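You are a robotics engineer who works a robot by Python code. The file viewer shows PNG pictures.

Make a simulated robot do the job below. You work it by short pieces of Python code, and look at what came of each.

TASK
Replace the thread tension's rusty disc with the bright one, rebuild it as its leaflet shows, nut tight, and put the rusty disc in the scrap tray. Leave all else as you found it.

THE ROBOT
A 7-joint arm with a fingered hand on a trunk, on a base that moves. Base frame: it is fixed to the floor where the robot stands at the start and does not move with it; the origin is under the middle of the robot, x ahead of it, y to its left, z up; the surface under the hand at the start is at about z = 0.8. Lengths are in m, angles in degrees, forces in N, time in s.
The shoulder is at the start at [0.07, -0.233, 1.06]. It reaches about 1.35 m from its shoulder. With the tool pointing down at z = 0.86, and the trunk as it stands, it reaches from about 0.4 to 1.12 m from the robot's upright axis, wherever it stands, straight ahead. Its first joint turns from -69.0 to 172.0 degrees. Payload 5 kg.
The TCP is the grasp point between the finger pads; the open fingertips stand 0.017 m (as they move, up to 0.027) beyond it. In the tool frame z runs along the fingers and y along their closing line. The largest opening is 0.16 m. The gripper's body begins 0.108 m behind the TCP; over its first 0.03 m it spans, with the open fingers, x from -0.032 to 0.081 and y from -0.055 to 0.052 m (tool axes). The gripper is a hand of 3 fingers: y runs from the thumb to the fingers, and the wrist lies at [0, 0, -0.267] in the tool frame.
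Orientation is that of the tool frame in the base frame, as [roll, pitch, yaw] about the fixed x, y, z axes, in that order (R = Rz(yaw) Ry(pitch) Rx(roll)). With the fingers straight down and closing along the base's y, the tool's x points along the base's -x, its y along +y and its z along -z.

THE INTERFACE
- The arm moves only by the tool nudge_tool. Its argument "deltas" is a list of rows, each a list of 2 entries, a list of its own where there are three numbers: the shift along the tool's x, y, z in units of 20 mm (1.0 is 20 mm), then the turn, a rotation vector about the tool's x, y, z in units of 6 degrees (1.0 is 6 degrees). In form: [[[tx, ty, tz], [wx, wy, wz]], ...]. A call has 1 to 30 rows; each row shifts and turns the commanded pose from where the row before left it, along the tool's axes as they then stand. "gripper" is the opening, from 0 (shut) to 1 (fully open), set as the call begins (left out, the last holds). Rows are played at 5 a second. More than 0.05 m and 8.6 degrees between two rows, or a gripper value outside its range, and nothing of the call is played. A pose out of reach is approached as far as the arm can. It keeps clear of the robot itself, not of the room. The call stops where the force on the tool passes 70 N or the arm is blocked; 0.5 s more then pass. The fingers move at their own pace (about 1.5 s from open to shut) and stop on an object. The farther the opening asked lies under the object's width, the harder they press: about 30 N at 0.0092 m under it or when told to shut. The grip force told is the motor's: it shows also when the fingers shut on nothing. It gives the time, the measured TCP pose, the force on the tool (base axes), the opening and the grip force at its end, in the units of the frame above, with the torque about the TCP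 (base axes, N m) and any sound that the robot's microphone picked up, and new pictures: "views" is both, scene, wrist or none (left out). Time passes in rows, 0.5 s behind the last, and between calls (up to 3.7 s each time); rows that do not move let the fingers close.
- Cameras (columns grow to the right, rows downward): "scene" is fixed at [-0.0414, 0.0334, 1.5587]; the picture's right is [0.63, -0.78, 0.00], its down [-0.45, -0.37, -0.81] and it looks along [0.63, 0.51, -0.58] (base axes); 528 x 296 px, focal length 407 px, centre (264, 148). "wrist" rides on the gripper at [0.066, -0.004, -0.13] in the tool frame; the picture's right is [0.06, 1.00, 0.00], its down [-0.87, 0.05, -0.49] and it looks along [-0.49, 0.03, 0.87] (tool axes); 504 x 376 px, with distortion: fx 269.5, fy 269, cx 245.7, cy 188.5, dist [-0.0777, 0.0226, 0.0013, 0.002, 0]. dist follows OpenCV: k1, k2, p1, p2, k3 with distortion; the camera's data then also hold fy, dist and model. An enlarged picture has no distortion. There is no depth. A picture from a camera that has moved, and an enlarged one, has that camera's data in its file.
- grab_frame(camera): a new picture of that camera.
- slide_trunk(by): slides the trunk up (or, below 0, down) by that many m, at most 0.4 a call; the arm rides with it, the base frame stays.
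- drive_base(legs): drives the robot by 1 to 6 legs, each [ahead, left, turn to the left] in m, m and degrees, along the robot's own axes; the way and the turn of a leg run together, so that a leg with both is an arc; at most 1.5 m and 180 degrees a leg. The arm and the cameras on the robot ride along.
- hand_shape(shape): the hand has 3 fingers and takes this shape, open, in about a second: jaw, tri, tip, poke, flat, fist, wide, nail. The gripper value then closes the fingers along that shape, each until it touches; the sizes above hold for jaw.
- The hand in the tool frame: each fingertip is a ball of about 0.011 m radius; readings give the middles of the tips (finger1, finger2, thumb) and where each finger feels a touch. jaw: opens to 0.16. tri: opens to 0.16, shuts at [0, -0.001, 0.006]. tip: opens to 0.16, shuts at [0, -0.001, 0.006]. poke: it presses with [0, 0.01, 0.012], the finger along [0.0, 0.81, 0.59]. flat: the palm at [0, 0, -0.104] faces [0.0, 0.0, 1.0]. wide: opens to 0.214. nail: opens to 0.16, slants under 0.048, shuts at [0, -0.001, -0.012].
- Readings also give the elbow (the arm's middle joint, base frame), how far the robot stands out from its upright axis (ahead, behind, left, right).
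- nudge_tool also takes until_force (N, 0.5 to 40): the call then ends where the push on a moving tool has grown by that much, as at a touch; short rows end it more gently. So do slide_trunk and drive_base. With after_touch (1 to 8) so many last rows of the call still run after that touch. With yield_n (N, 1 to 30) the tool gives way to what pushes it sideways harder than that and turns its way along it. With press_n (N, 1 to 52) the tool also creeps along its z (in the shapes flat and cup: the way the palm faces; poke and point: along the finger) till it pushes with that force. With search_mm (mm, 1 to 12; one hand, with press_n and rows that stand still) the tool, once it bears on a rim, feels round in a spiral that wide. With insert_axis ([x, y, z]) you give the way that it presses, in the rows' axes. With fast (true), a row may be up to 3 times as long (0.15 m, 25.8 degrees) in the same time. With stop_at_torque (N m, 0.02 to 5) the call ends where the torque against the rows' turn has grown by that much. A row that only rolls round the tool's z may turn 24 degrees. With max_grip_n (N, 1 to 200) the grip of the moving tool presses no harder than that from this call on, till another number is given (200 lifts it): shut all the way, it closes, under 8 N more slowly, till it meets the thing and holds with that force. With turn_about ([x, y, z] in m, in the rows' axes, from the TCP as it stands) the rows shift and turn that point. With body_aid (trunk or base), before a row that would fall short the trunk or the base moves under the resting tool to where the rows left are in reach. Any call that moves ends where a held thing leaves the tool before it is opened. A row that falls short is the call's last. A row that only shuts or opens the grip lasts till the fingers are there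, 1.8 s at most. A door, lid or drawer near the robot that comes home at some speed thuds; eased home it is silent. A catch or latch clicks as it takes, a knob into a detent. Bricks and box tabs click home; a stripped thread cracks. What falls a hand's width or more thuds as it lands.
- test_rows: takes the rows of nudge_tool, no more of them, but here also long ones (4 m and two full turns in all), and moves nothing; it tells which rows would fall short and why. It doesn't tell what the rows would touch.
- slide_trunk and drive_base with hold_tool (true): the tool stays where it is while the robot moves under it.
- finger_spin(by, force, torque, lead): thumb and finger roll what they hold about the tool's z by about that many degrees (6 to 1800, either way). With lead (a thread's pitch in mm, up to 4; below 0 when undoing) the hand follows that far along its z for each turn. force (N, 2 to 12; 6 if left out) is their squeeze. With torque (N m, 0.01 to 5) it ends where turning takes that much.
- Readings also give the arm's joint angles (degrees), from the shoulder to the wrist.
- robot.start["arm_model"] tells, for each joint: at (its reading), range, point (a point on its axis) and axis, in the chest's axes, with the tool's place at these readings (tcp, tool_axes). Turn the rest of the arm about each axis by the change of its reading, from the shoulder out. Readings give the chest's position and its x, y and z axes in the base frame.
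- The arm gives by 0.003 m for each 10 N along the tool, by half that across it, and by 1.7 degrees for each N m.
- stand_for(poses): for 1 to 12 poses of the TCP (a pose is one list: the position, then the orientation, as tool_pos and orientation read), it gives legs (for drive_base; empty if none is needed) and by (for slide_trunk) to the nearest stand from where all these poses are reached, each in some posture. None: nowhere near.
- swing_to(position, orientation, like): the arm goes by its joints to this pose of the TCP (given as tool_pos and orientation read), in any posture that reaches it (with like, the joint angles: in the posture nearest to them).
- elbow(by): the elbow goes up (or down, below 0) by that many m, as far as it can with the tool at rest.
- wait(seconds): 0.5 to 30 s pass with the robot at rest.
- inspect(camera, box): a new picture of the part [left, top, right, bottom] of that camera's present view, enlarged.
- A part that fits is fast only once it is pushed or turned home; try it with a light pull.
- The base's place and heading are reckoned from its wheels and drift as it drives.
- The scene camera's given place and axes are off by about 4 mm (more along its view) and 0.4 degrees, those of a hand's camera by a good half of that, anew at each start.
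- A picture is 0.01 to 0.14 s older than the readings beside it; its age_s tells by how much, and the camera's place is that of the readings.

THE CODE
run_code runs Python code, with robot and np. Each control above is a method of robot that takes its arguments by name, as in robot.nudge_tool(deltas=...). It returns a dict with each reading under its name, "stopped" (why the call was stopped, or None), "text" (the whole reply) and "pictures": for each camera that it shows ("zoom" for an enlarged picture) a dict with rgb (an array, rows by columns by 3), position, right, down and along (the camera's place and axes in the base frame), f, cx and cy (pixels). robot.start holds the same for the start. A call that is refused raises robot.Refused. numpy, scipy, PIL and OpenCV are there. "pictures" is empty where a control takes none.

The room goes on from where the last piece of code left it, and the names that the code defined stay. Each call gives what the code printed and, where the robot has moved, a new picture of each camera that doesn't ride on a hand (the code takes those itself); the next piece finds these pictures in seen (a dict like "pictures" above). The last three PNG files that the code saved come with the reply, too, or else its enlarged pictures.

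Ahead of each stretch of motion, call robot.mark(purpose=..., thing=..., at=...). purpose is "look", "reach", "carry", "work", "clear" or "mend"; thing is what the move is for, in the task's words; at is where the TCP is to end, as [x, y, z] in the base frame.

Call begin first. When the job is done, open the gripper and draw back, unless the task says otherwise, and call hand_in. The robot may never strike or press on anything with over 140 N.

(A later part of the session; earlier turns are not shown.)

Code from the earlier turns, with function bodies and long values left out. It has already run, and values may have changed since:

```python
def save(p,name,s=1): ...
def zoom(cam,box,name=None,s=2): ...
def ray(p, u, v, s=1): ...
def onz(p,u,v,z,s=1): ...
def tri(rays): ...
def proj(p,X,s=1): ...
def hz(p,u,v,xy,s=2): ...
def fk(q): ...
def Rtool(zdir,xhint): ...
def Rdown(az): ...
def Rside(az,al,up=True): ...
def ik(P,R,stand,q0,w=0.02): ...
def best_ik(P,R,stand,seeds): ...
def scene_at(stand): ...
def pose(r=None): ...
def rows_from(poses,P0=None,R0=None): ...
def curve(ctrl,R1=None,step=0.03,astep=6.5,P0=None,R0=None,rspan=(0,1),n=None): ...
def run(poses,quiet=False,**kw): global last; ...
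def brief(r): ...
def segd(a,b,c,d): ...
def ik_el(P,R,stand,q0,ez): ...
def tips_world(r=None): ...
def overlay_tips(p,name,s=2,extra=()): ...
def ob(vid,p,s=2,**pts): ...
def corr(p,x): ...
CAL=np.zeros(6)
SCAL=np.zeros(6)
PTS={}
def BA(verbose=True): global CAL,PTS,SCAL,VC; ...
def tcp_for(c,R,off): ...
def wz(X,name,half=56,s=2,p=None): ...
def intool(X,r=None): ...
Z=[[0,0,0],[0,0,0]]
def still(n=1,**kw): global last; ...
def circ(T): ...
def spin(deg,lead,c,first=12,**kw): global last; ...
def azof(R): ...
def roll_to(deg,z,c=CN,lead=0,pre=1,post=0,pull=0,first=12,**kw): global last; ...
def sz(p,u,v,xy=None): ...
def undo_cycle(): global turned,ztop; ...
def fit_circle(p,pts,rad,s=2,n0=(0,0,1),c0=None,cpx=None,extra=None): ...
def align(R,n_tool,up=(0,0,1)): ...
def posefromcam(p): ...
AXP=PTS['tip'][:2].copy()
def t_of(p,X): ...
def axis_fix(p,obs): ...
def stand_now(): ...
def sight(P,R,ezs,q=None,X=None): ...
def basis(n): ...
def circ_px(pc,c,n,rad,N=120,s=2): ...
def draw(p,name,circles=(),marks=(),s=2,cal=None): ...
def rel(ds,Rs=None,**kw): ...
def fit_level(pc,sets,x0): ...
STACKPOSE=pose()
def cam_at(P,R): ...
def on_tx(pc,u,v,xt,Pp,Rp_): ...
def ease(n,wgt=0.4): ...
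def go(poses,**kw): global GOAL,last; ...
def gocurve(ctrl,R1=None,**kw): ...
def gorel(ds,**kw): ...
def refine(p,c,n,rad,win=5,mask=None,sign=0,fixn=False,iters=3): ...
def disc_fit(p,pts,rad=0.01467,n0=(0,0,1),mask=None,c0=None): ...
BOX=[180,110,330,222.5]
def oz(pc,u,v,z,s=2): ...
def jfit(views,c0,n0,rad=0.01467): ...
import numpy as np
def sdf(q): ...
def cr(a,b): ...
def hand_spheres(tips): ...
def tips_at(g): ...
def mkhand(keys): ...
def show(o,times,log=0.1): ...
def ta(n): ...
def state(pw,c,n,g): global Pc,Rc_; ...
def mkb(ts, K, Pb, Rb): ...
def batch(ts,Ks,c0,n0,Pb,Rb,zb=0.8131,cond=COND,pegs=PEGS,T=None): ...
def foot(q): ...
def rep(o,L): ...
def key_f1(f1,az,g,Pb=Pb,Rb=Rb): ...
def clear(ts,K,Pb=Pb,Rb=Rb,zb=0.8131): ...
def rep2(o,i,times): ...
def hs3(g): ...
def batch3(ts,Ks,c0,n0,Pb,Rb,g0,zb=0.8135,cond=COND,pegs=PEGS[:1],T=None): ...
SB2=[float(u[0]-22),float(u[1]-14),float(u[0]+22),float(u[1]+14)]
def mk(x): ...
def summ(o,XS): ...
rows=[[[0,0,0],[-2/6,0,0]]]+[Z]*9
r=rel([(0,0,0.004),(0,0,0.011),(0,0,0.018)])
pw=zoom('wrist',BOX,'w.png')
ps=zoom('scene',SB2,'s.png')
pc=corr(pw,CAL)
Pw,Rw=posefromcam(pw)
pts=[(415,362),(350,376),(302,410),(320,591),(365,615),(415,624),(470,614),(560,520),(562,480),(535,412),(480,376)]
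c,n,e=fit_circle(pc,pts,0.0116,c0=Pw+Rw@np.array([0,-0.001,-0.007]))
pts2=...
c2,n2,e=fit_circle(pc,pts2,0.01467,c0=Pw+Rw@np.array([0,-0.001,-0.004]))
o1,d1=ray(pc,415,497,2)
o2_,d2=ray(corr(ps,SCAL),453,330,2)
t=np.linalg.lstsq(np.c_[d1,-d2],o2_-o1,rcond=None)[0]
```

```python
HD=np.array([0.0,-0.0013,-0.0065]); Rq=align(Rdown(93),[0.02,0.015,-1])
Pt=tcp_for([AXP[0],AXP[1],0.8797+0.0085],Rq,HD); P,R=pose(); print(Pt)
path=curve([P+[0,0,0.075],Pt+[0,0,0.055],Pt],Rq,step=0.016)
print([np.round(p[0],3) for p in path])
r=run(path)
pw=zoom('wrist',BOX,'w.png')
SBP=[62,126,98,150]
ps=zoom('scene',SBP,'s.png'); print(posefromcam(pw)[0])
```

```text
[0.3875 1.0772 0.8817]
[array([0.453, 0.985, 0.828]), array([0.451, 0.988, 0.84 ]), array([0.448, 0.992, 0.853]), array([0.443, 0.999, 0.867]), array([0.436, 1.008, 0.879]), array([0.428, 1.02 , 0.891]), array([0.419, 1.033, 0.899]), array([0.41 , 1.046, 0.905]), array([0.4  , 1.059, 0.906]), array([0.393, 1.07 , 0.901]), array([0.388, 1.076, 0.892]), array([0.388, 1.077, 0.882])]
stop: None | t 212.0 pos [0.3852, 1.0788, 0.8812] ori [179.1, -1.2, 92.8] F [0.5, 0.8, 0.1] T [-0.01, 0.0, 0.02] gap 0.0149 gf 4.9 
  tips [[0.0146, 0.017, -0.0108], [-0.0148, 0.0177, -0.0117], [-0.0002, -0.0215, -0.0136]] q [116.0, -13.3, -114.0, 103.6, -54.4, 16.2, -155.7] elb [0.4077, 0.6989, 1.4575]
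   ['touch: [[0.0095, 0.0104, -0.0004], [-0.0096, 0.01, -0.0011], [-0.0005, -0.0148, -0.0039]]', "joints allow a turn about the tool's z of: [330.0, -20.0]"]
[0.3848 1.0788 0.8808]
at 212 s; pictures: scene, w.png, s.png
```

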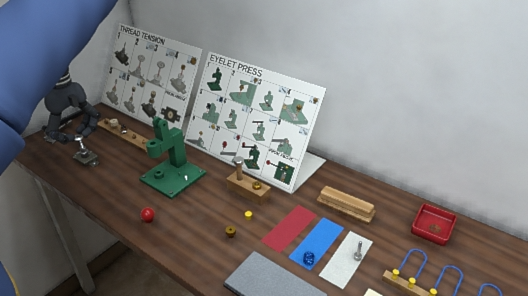

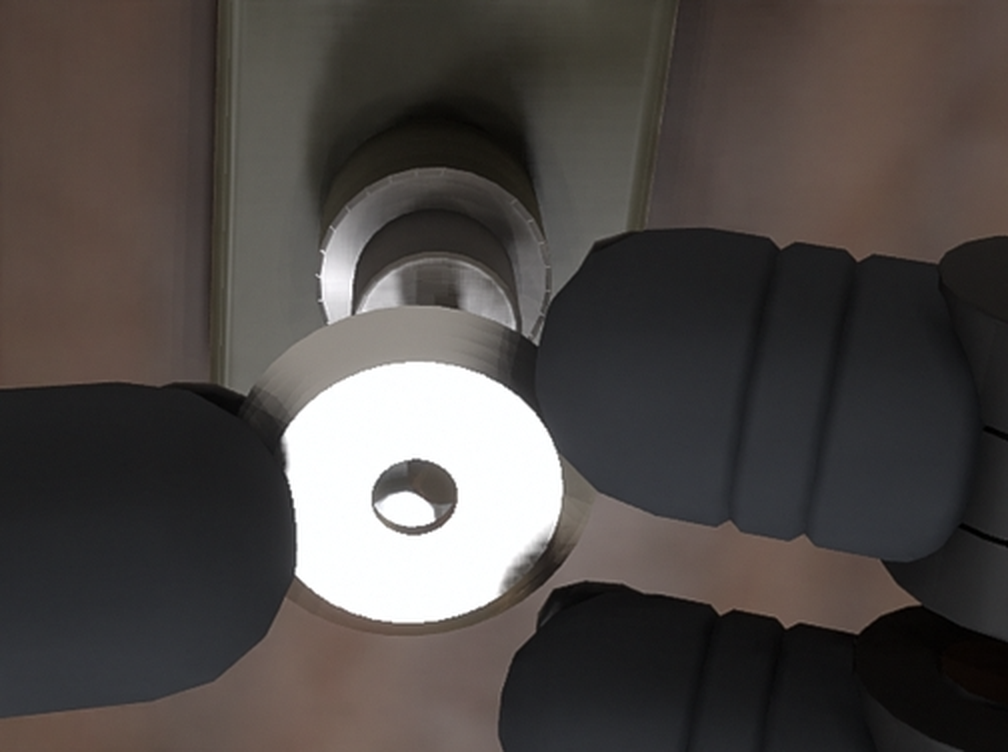

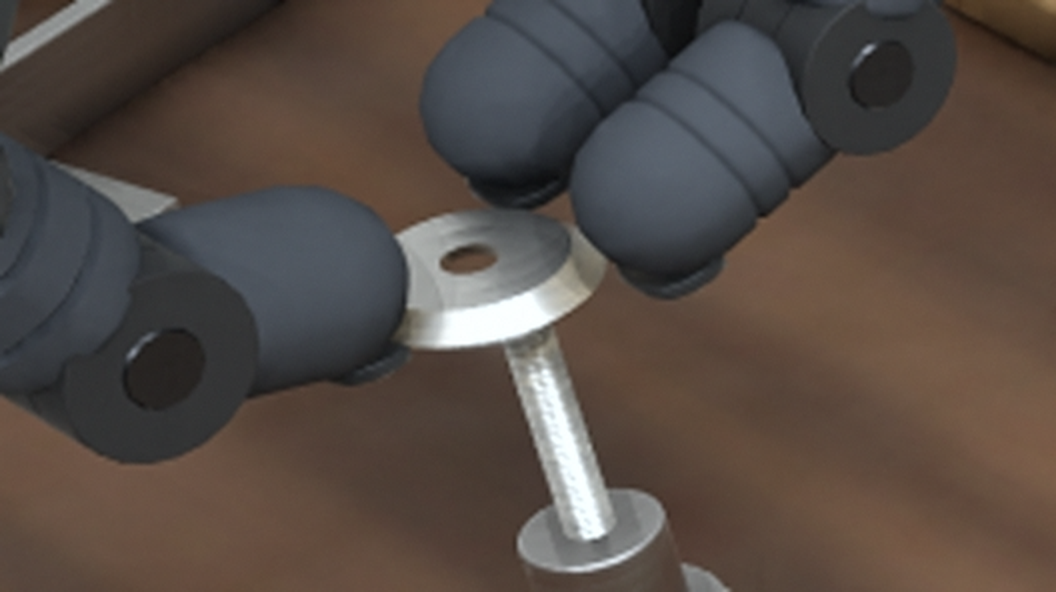

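```python
pc=corr(pw,CAL); Pw,Rw=posefromcam(pw); sc=corr(ps,SCAL)
z1=zoom('wrist',[226,170,262,197],'z1.png')
Hh=Pw+Rw@HD; print('hole',Hh,'proj',proj(pc,Hh,2),proj(sc,Hh,2))
for z in (0.8797,0.878,0.881): print(z,oz(pc,405,511,z))
print('tip proj',proj(pc,PTS['tip'],2),'scene axis',[proj(sc,[AXP[0],AXP[1],z],2) for z in (0.847,0.873,0.8797,0.8875)])
for z in (0.886,0.8875,0.889): print(z,oz(sc,468,258,z),oz(pc,415,497,z))
```

```text
hole [0.3833 1.0786 0.8872] proj [416.6109 496.6315] [476.121  265.6218]
0.8797 [0.383  1.0733 0.8797]
0.878 [0.3831 1.0724 0.878 ]
0.881 [0.3829 1.074  0.881 ]
tip proj [447.5593 474.855 ] scene axis [array([591.9726, 529.6936]), array([535.9022, 356.6765]), array([521.2229, 311.3806]), array([504.0124, 258.274 ])]
0.886 [0.3843 1.0826 0.886 ] [0.3833 1.0779 0.886 ]
0.8875 [0.3834 1.0803 0.8875] [0.3832 1.0787 0.8875]
0.889 [0.3824 1.078  0.889 ] [0.3831 1.0795 0.889 ]
at 212 s; pictures: z1.png
```

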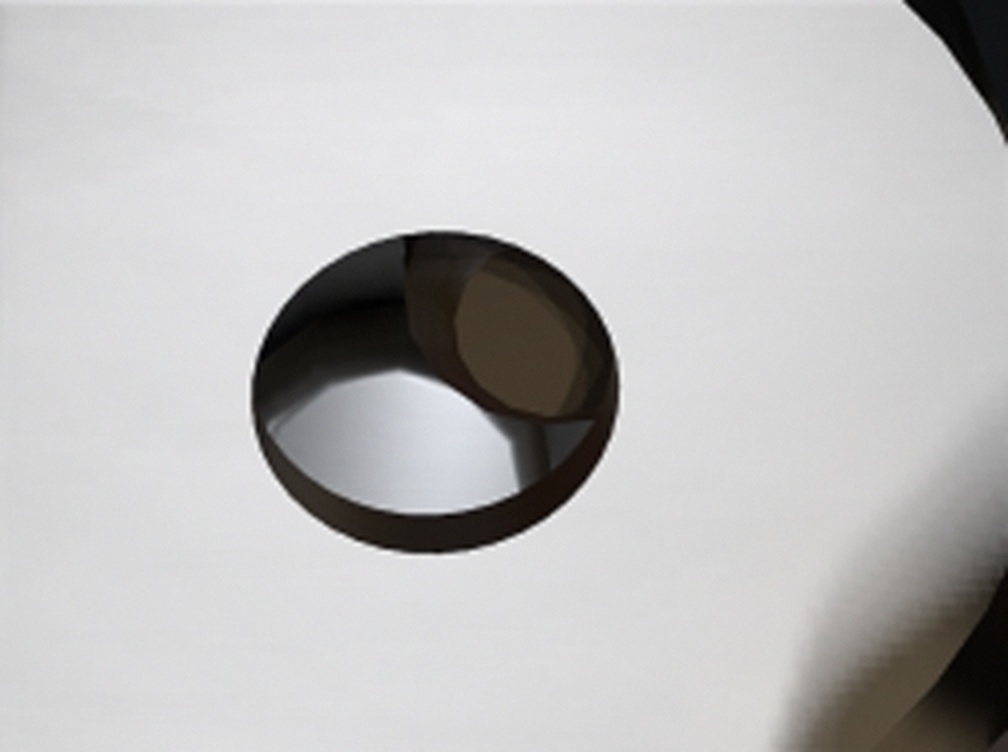

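```python
z1c=corr(z1,CAL)
Hz=0.8882
T=oz(z1c,550,325,0.8797); H=oz(z1c,436,392,Hz); print(T,H,T-H)
print('scene',oz(sc,468,258,Hz),np.array(AXP)-oz(sc,468,258,Hz)[:2])
print(posefromcam(z1)[0])
```

```text
[0.3858 1.0763 0.8797] [0.3832 1.079  0.8882] [ 0.0026 -0.0027 -0.0085]
scene [0.3829 1.0793 0.8882] [ 0.0032 -0.0023]
[0.3848 1.0788 0.8808]
at 212 s; pictures: none, as the robot has not moved
```

```python
r=rel([(0.002,-0.0018,-0.002),(0.0028,-0.0025,-0.005)],until_force=2)
z1=zoom('wrist',[226,170,262,197],'z1.png')
ps=zoom('scene',SBP,'s.png'); print(posefromcam(z1)[0])
```

```text
stop: None | t 212.8 pos [0.3882, 1.076, 0.8748] ori [179.1, -1.2, 92.8] F [-0.7, 0.5, -1.7] T [0.01, 0.06, 0.02] gap 0.0149 gf 5.0 
  tips [[0.0146, 0.017, -0.0108], [-0.0148, 0.0177, -0.0117], [-0.0002, -0.0215, -0.0136]] q [115.6, -13.1, -114.6, 103.5, -54.2, 15.8, -156.1] elb [0.4113, 0.7001, 1.4573]
   ['touch: [[0.0083, 0.0099, 0.0001], [-0.0088, 0.0099, -0.0014], [-0.0004, -0.0147, -0.0038]]', "joints allow a turn about the tool's z of: [330.0, -20.0]"]
[0.3894 1.0766 0.8737]
at 213 s; pictures: scene, z1.png, s.png
```

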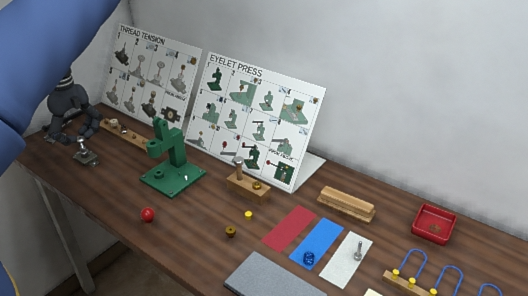

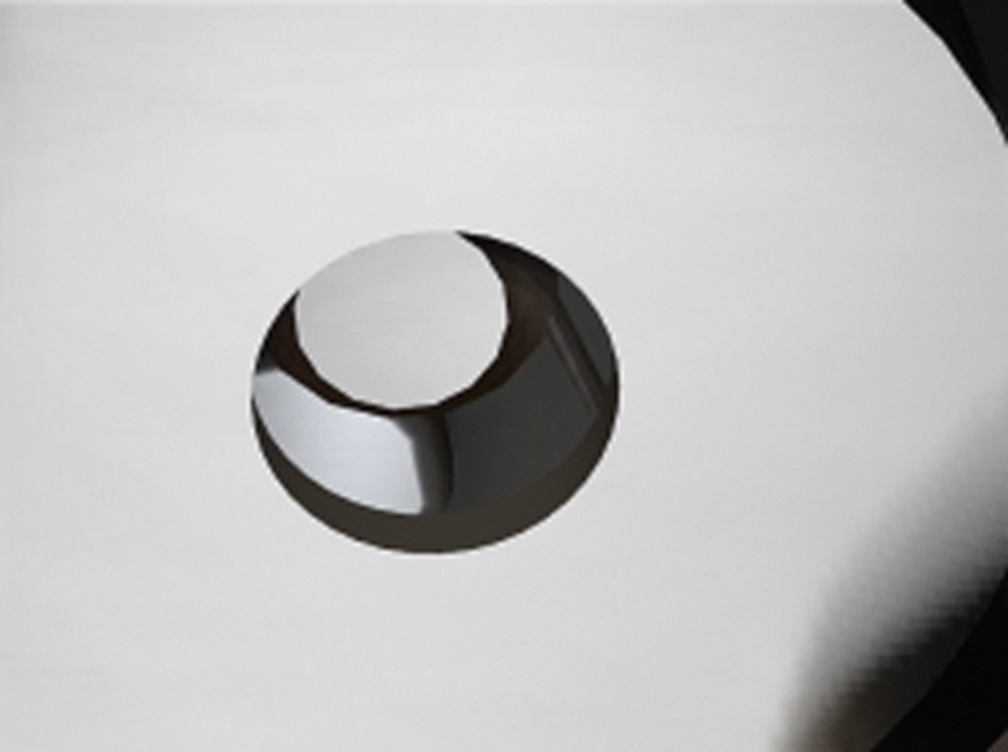

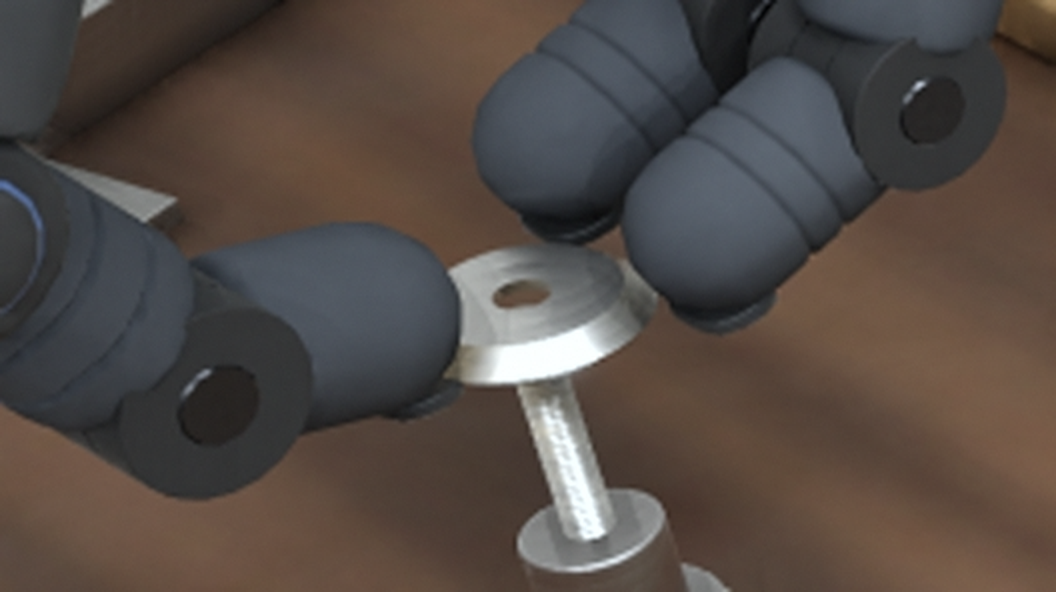

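```python
r=rel([(-0.0005,0.0003,-0.001),(-0.0007,0.0003,-0.004),(-0.0007,0.0003,-0.008),(-0.0007,0.0003,-0.012)],until_force=2.5)
z1=zoom('wrist',[216,162,272,204],'z1.png')
ps=zoom('scene',[62,130,98,154],'s.png'); print(posefromcam(z1)[0])
```

```text
stop: None | t 214.1 pos [0.3873, 1.0756, 0.8641] ori [179.0, -1.3, 92.8] F [0.5, -0.5, -0.2] T [-0.01, -0.02, 0.01] gap 0.0149 gf 4.8 
  tips [[0.0152, 0.0169, -0.0108], [-0.015, 0.018, -0.0111], [-0.0002, -0.0215, -0.0136]] q [114.7, -13.5, -115.2, 103.4, -53.8, 15.0, -156.1] elb [0.4139, 0.6991, 1.4465]
   ['touch: [[0.0091, 0.0099, -0.0009], [-0.0098, 0.0099, -0.0018], [-0.0001, -0.0141, -0.0035]]', "joints allow a turn about the tool's z of: [330.0, -20.0]"]
[0.3873 1.0768 0.863 ]
at 214 s; pictures: scene, z1.png, s.png
```

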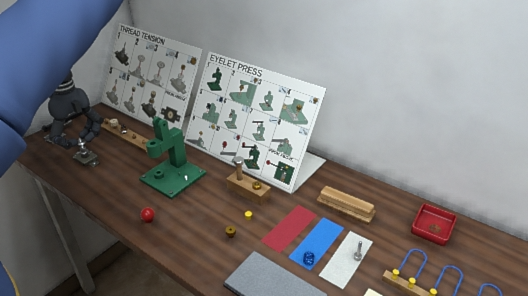

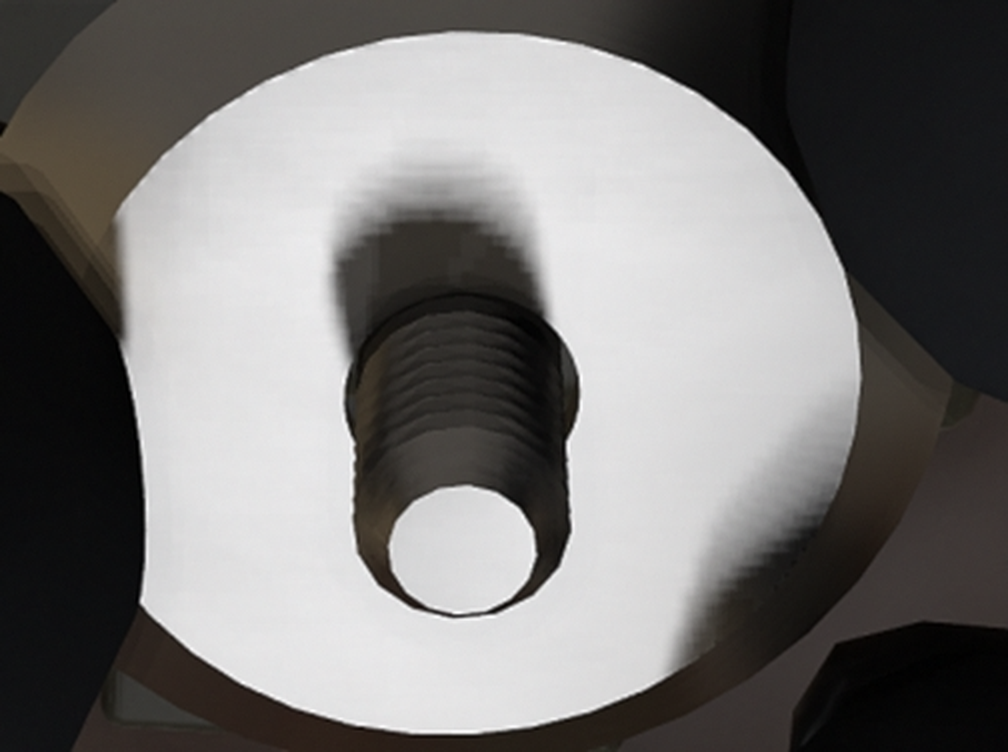

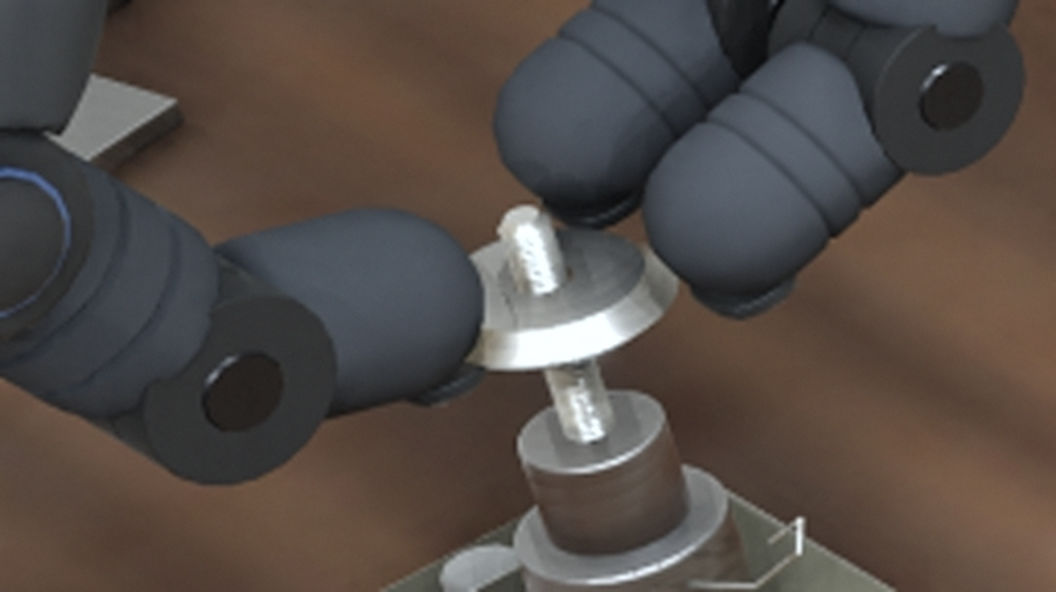

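```python
r=rel([(0,0,-z) for z in (0.005,0.010,0.015,0.018,0.020,0.0215)],until_force=2.2)
z1=zoom('wrist',BOX,'z1.png')
ps=zoom('scene',[64,136,100,160],'s.png'); print(posefromcam(z1)[0])
```

```text
stop: stopped in row 6: the force on the tool changed by as much as was asked; the commanded pose now lies on the row's line, as far along as the tool got | t 216.1 pos [0.3873, 1.0765, 0.8433] ori [179.1, -1.3, 92.7] F [1.5, 0.3, 0.8] T [-0.02, 0.04, -0.01] gap 0.0148 gf 4.6 
  tips [[0.0152, 0.0169, -0.0108], [-0.015, 0.018, -0.0111], [-0.0002, -0.0215, -0.0136]] q [113.3, -14.1, -116.4, 103.0, -53.3, 13.5, -156.1] elb [0.4196, 0.7059, 1.4341]
   ['touch: [[0.0081, 0.0102, -0.0018], [-0.0083, 0.0099, -0.0002], [0.0005, -0.0139, -0.0047]]', "joints allow a turn about the tool's z of: [330.0, -20.0]", "stopped in row 6: the force on the tool changed by as much as was asked; the commanded pose now lies on the row's line, as far along as the tool got"]
[0.3859 1.0768 0.8424]
at 216 s; pictures: scene, z1.png, s.png
```

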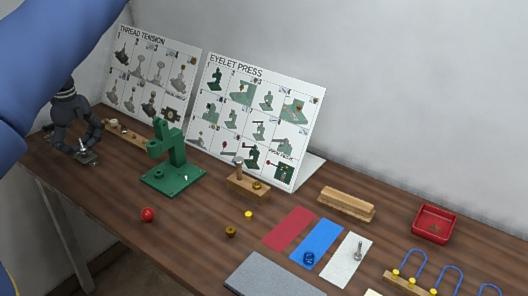

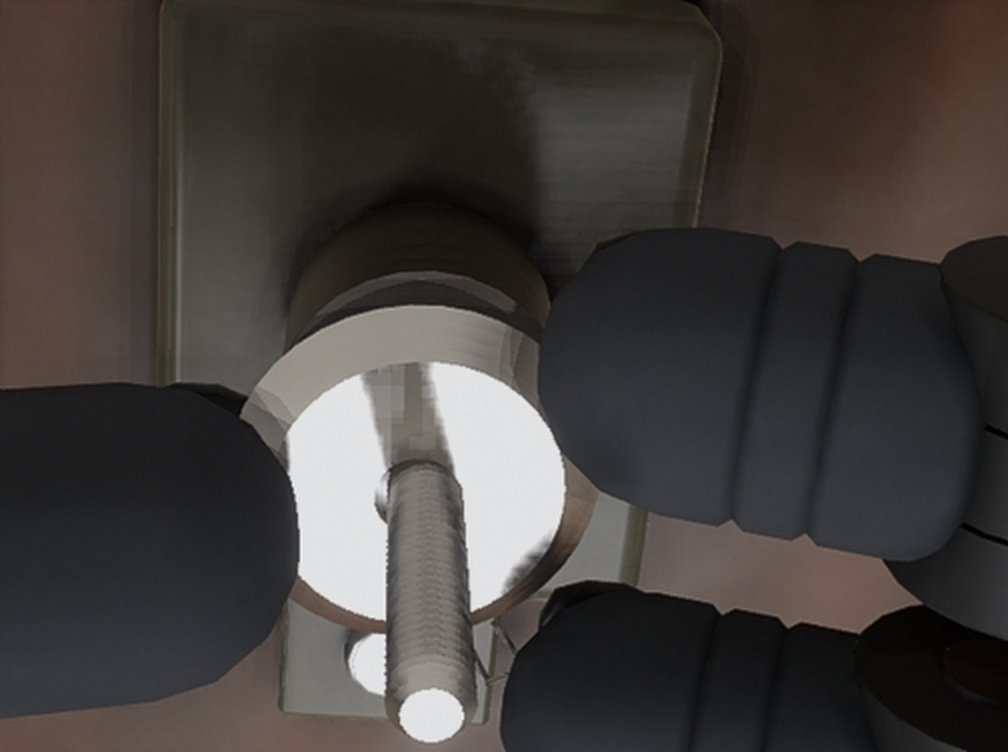

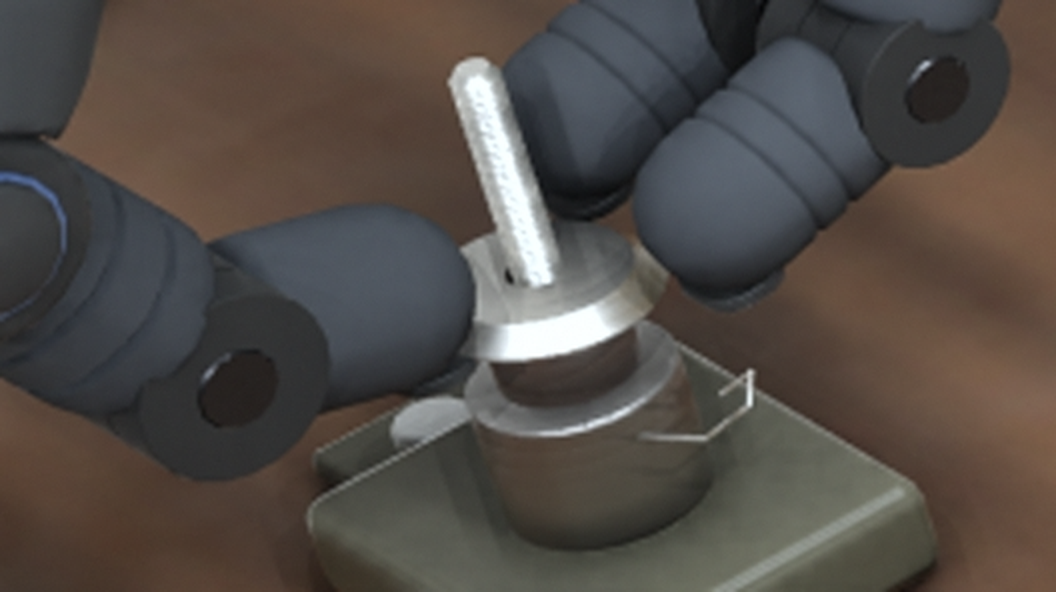

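```python
P,R=pose()
robot.mark(purpose='clear',thing='bright disc',at=[float(P[0]),float(P[1]),0.882])
r=rel([(0.0006,0,0),(0.0006,0,0.001),(0.0006,0,0.010),(0.0006,0,0.024),(0.002,0,0.040)],gripper=0.18)
ps=zoom('scene',[64,136,100,160],'s0.png')
P,R=pose(); Rs=Rdown(80); Ps=tcp_for([PTS['p3'][0],PTS['p3'][1],0.840],Rs,[-0.001,0.002,0]); print(Ps,STACKPOSE)
robot.mark(purpose='reach',thing='upper disc, cup and spring',at=[float(Ps[0]),float(Ps[1]),0.823])
path=curve([P+[0.02,0,0.028],Ps+[0,0,0.075],Ps],Rs,step=0.022); print([np.round(p[0],3) for p in path])
r=run(path)
pw=zoom('wrist',[170,100,340,227.5],'w.png')
ps=zoom('scene',[104,116,140,140],'s.png'); print(posefromcam(pw)[0])
```

```text
stop: None | t 218.3 pos [0.3866, 1.0768, 0.8825] ori [178.9, -1.3, 92.8] F [0.0, 0.6, 0.3] T [0.01, -0.01, 0.01] gap 0.0285 gf 0.1 
  tips [[0.0151, 0.0248, -0.0111], [-0.0159, 0.0251, -0.0108], [-0.0001, -0.0253, -0.0134]] q [116.0, -12.9, -114.0, 103.7, -54.5, 16.2, -156.1] elb [0.4092, 0.6944, 1.462]
   ["joints allow a turn about the tool's z of: [330.0, -20.0]"]
[0.5391 1.0929 0.84  ] (array([0.5382, 1.0927, 0.8231]), array([[ 0.2028,  0.9791, -0.0175],
       [ 0.9792, -0.2029, -0.0071],
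       [-0.0105, -0.0157, -0.9998]]))
[array([0.398, 1.077, 0.892]), array([0.416, 1.079, 0.898]), array([0.439, 1.081, 0.901]), array([0.464, 1.084, 0.901]), array([0.489, 1.087, 0.896]), array([0.512, 1.09 , 0.887]), array([0.529, 1.092, 0.872]), array([0.537, 1.093, 0.855]), array([0.539, 1.093, 0.84 ])]
stop: None | t 220.6 pos [0.5427, 1.092, 0.84] ori [-179.6, 0.3, 80.0] F [0.2, 0.1, 0.6] T [0.0, -0.01, -0.01] gap 0.0285 gf 0.1 
  tips [[0.0151, 0.0248, -0.0111], [-0.0159, 0.0251, -0.0108], [-0.0001, -0.0253, -0.0134]] q [109.9, -15.9, -121.7, 81.3, -55.6, 24.3, -160.9] elb [0.425, 0.7235, 1.4014]
   ["joints allow a turn about the tool's z of: [340.0, -20.0]"]
[0.5411 1.0914 0.8379]
at 221 s; pictures: scene, s0.png, w.png, s.png
```

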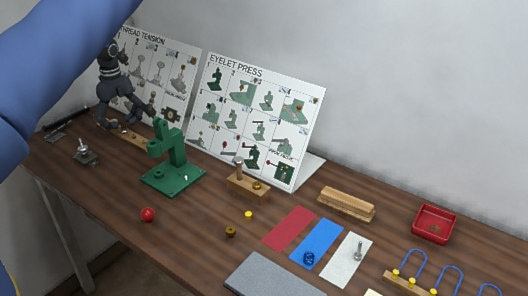

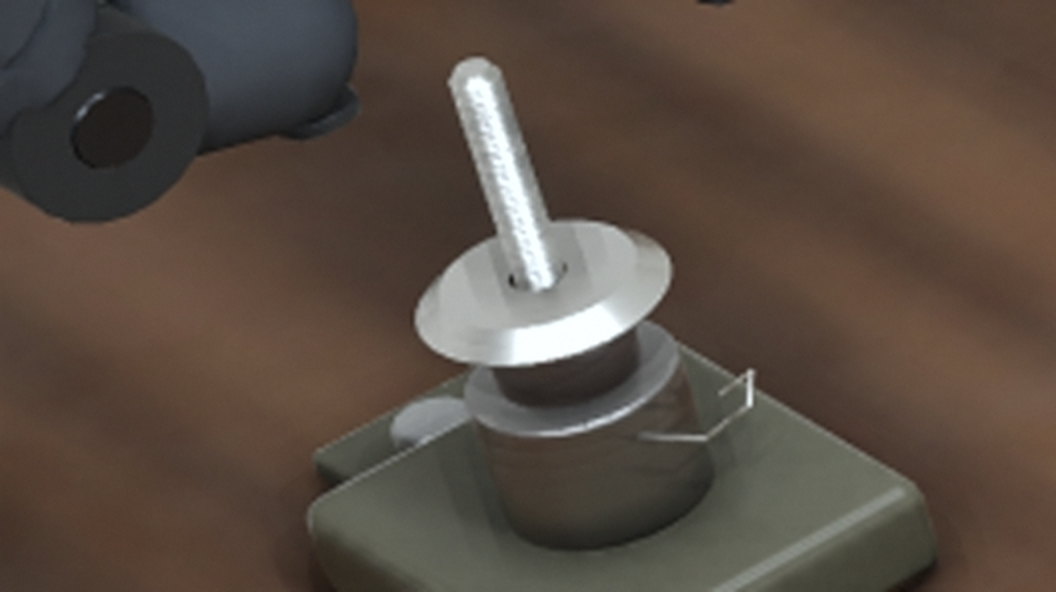

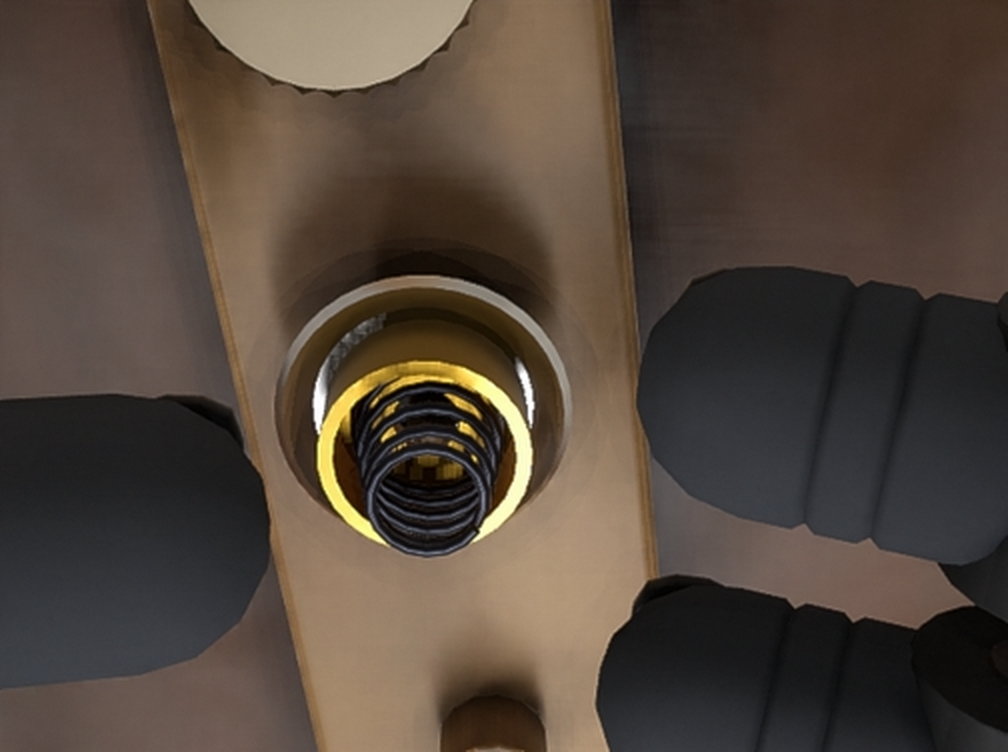

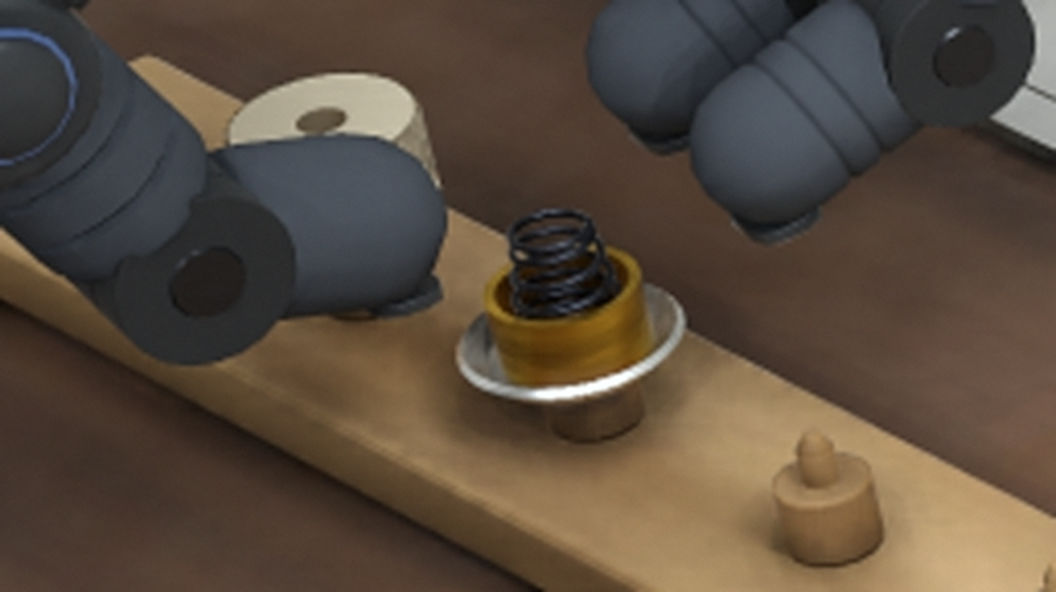

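```python
pc=corr(pw,CAL); Pw,Rw=posefromcam(pw); sc=corr(ps,SCAL)
pts=[(422,274),(360,286),(305,325),(276,390),(285,465),(322,518),(490,287),(548,335),(572,400),(562,465),(530,513)]
c,n,e=fit_circle(pc,pts,0.01467,c0=np.array([0.541,1.0915,0.826])); print(c,n,e,t_of(pw,c))
cj,nj,e=jfit([(pc,pts,0.0001),(sc,[(456,358),(475,386),(540,403),(610,390),(665,358),(687,318),(670,292),(470,325)],0.0002)],c,n); print(cj,nj,e,t_of(pw,cj))
cc,nn,e=fit_circle(pc,[(425,361),(370,376),(330,412),(317,465),(340,520),(480,375),(520,412),(532,460),(512,515)],0.01016,c0=np.array([0.541,1.0915,0.835])); print('cup',cc,nn,e,t_of(pw,cc))
```

```text
[0.539  1.0911 0.8273] [0.0332 0.1049 0.9939] 0.7180736799395961 [-0.0006 -0.0019  0.0106]
[0.539  1.0906 0.8261] [0.0062 0.0532 0.9986] 2.7185672694903085 [-0.0011 -0.0018  0.0118]
cup [0.5392 1.0902 0.8348] [0.0503 0.0316 0.9982] 0.3201303290521136 [-0.0015 -0.0016  0.0031]
at 221 s; pictures: none, as the robot has not moved
```

```python
d=np.array([-0.0033,0.0003,0])
r=rel([d*0.7+[0,0,-0.003],d+[0,0,-0.008],d+[0,0,-0.013],d+[0,0,-0.0164]],until_force=2.5)
pw=zoom('wrist',BOX,'w.png')
ps=zoom('scene',[104,116,140,140],'s.png'); print(posefromcam(pw)[0])
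```

```text
stop: None | t 221.8 pos [0.536, 1.0937, 0.8222] ori [-179.6, 0.2, 80.0] F [0.2, 0.7, -0.6] T [0.02, -0.01, -0.01] gap 0.0285 gf 0.1 
  tips [[0.0151, 0.0248, -0.0111], [-0.0159, 0.0251, -0.0108], [-0.0001, -0.0253, -0.0134]] q [108.7, -16.2, -122.3, 81.4, -55.1, 23.1, -160.5] elb [0.4275, 0.7227, 1.3889]
   ["joints allow a turn about the tool's z of: [340.0, -20.0]"]
[0.5372 1.0919 0.8221]
at 222 s; pictures: scene, w.png, s.png
```

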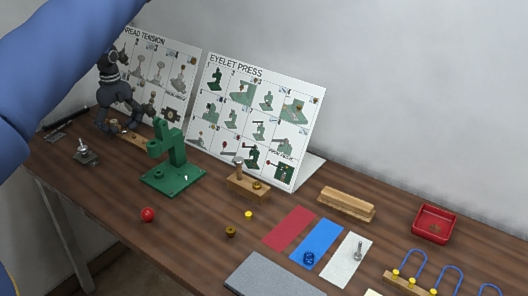

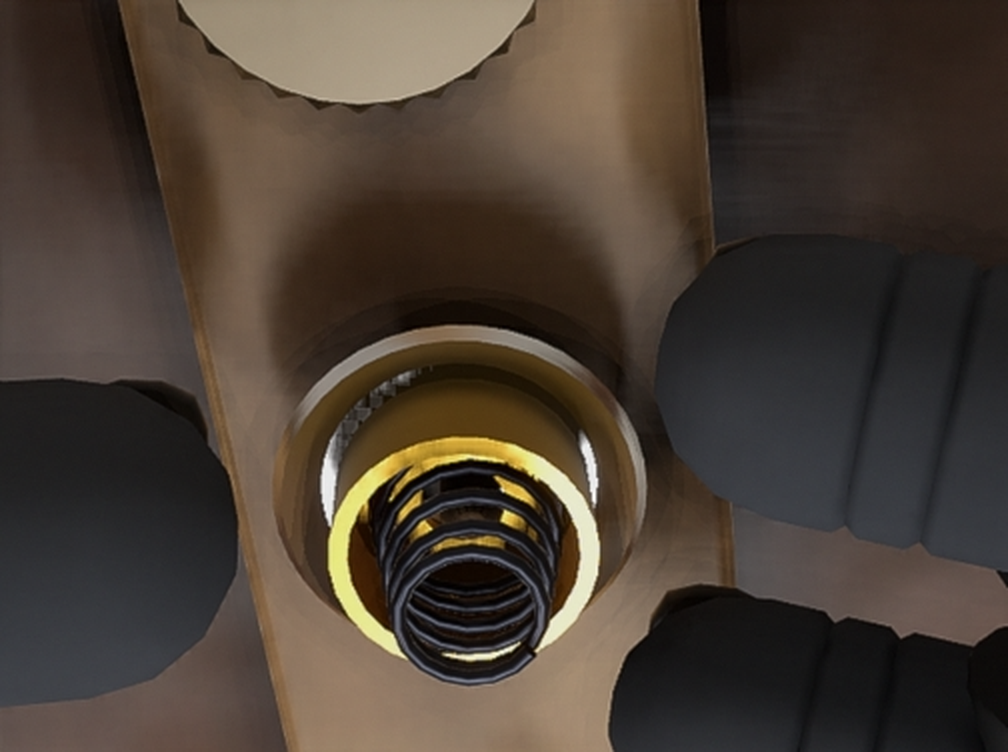

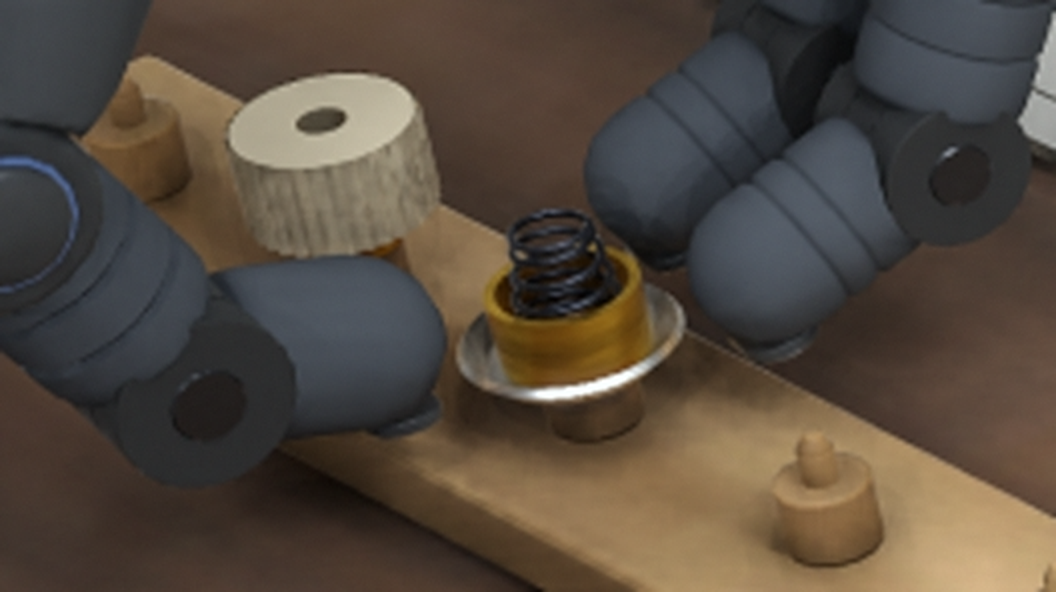

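```python
pc=corr(pw,CAL); Pw,Rw=posefromcam(pw); sc=corr(ps,SCAL)
pts=[(460,324),(385,338),(318,382),(280,445),(275,510),(295,570),(335,617),(540,340),(605,385),(642,450),(645,510),(622,570),(590,607)]
cj,nj,e=jfit([(pc,pts,0.0001),(sc,[(456,358),(475,386),(540,403),(610,390),(665,358),(687,318),(670,292),(470,325)],0.0006)],cj,nj); print(cj,nj,e,t_of(pw,cj))
cc,nn,e=fit_circle(pc,[(465,436),(400,451),(350,493),(328,555),(343,612),(385,652),(530,452),(580,495),(600,555),(583,615)],0.01016,c0=np.array([0.541,1.0915,0.835])); print('cup',cc,nn,e,t_of(pw,cc))
```

```text
[0.5392 1.0906 0.8265] [0.0127 0.0452 0.9989] 0.9746017606885492 [-0.001   0.0021 -0.0045]
cup [0.5395 1.0902 0.8356] [-0.0045  0.0406  0.9992] 0.5114702994232687 [-0.0013  0.0024 -0.0135]
at 222 s; pictures: none, as the robot has not moved
```

```python
r=still(9,gripper=0.0,max_grip_n=3)
pw=zoom('wrist',BOX,'w.png')
ps=zoom('scene',[104,116,140,140],'s.png')
```

```text
stop: None | t 224.2 pos [0.5362, 1.0935, 0.8223] ori [-179.6, 0.3, 80.0] F [2.3, -0.3, -1.2] T [0.02, 0.02, -0.02] gap 0.0144 gf 3.1 
  tips [[0.0142, 0.016, -0.0122], [-0.0157, 0.0176, -0.011], [0.0004, -0.0211, -0.0131]] q [108.8, -16.2, -122.3, 81.4, -55.1, 23.1, -160.5] elb [0.4249, 0.7245, 1.3916]
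   ['mean force: [0.71, -0.1, 0.04]', 'touch: [[0.0093, 0.0114, -0.004], [-0.0098, 0.0109, -0.0029], [-0.0033, -0.0132, -0.0009]]', "joints allow a turn about the tool's z of: [340.0, -20.0]"]
at 224 s; pictures: scene, w.png, s.png
```

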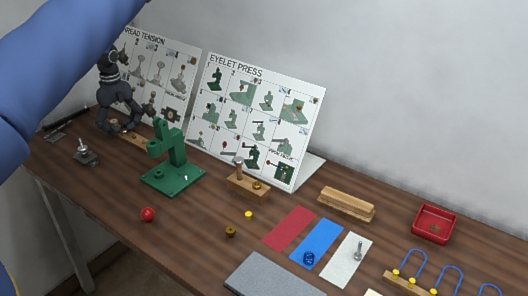

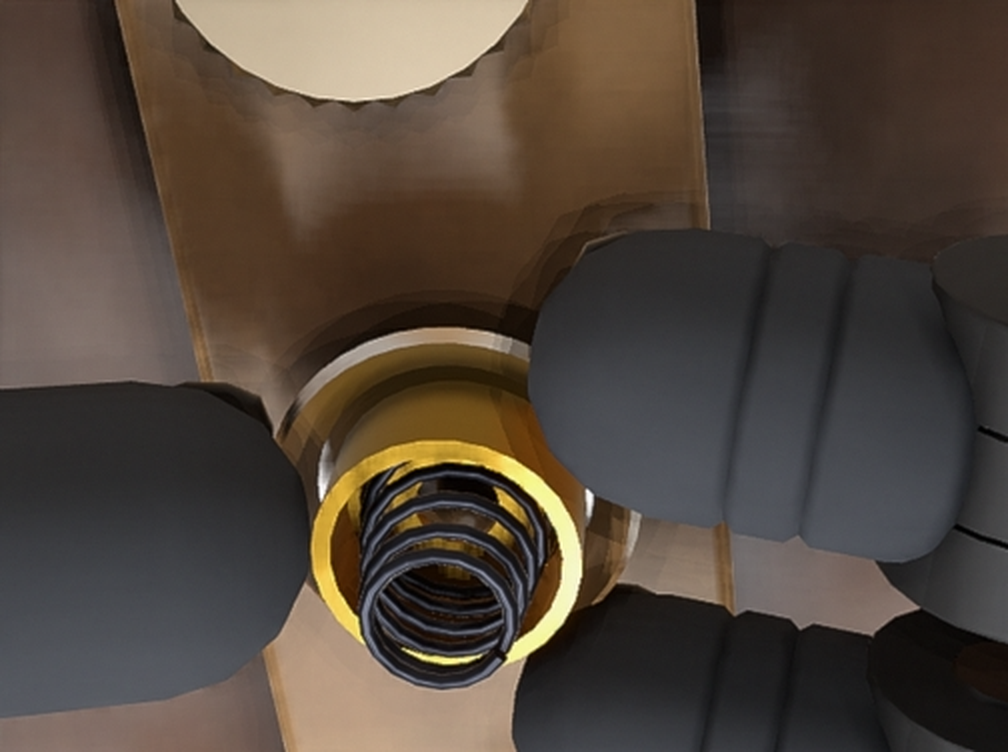

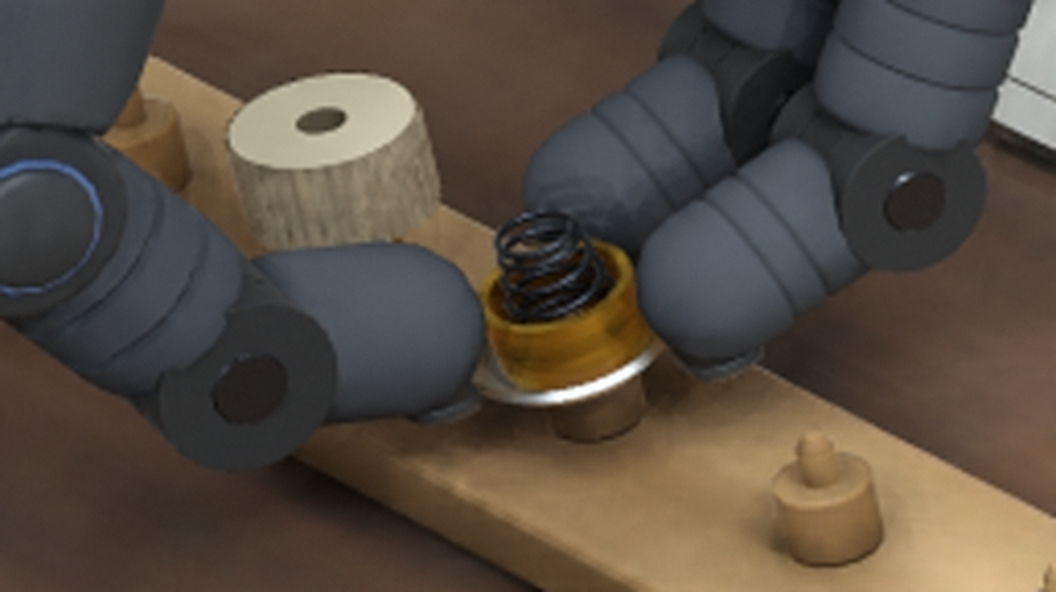

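```python
robot.mark(purpose='carry',thing='upper disc, cup and spring',at=[float(AXP[0]),float(AXP[1]),0.847])
r=rel([(0.0007,0,0.0015),(0.001,0,0.005),(0.001,0,0.010),(0.001,0,0.016)])
pw=zoom('wrist',BOX,'w.png')
ps=zoom('scene',[104,112,140,136],'s.png')
```

```text
stop: None | t 225.3 pos [0.538, 1.0931, 0.8404] ori [-179.7, 0.2, 80.0] F [0.2, -0.4, -0.7] T [-0.04, -0.04, -0.02] gap 0.0143 gf 3.4 
  tips [[0.0142, 0.016, -0.0122], [-0.0155, 0.0177, -0.0119], [0.0004, -0.0211, -0.0131]] q [110.0, -15.9, -121.6, 81.8, -55.6, 24.1, -160.5] elb [0.4245, 0.7198, 1.4013]
   ['touch: [[0.0087, 0.01, -0.0027], [-0.0102, 0.0112, -0.0022], [-0.0034, -0.0133, -0.0009]]', "joints allow a turn about the tool's z of: [340.0, -20.0]"]
at 225 s; pictures: scene, w.png, s.png
```

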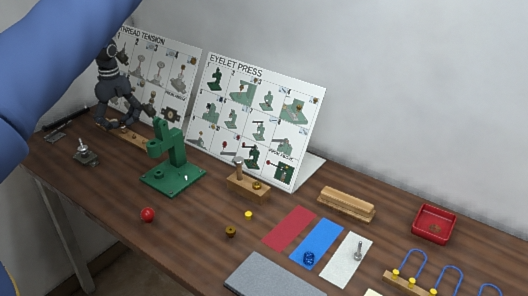

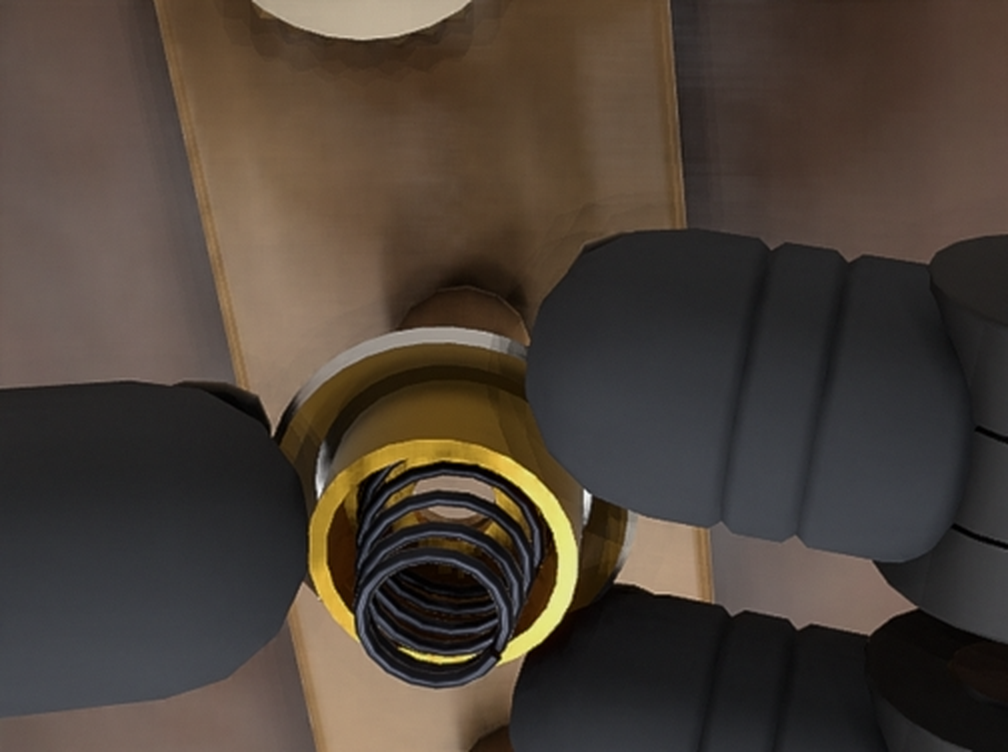

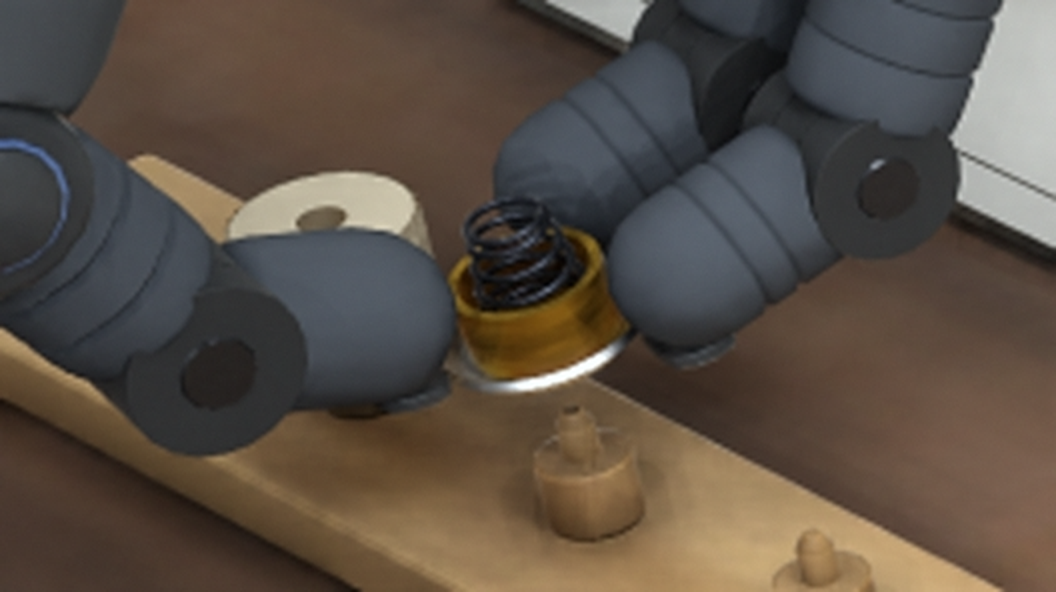

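```python
z1=zoom('wrist',[212,152,284,206],'z1.png')
z2=zoom('scene',[114,119,130,130],'z2.png')
pc=corr(pw,CAL); Pw,Rw=posefromcam(pw); sc=corr(ps,SCAL)
pts=[(445,326),(380,337),(325,370),(282,418),(525,344),(636,520),(628,555),(612,585)]
cj,nj,e=jfit([(pc,pts,0.0001),(sc,[(449,355),(470,382),(515,393),(575,379),(620,353)],0.0005)],cj+[0,0,0.016],nj); print(cj,nj,e,t_of(pw,cj),Rw.T@nj)
cc,nn,e=fit_circle(pc,[(443,439),(385,452),(335,490),(308,550),(322,608),(357,643),(505,453),(555,495),(578,560),(560,620),(520,654)],0.01016,c0=cj+[0,0,0.009]); cc,nn,e,k=refine(pw,cc,nn,0.01016,mask=lambda u,v:v<640); print('cup',cc,nn,e,t_of(pw,cc),Rw.T@nn)
print(Rw.T@(cc-cj)/np.linalg.norm(cc-cj))
```

```text
[0.5387 1.0912 0.8428] [-0.0892  0.1184  0.989 ] 1.8736250677678425 [-0.002   0.0015 -0.0035] [ 0.0976 -0.1114 -0.9889]
cup [0.5381 1.0921 0.8531] [-0.1131  0.0026  0.9936] 0.2413302908898598 [-0.0013  0.0007 -0.0137] [-0.0206 -0.115  -0.9931]
[ 0.0706 -0.0785 -0.9944]
at 225 s; pictures: z1.png, z2.png
```

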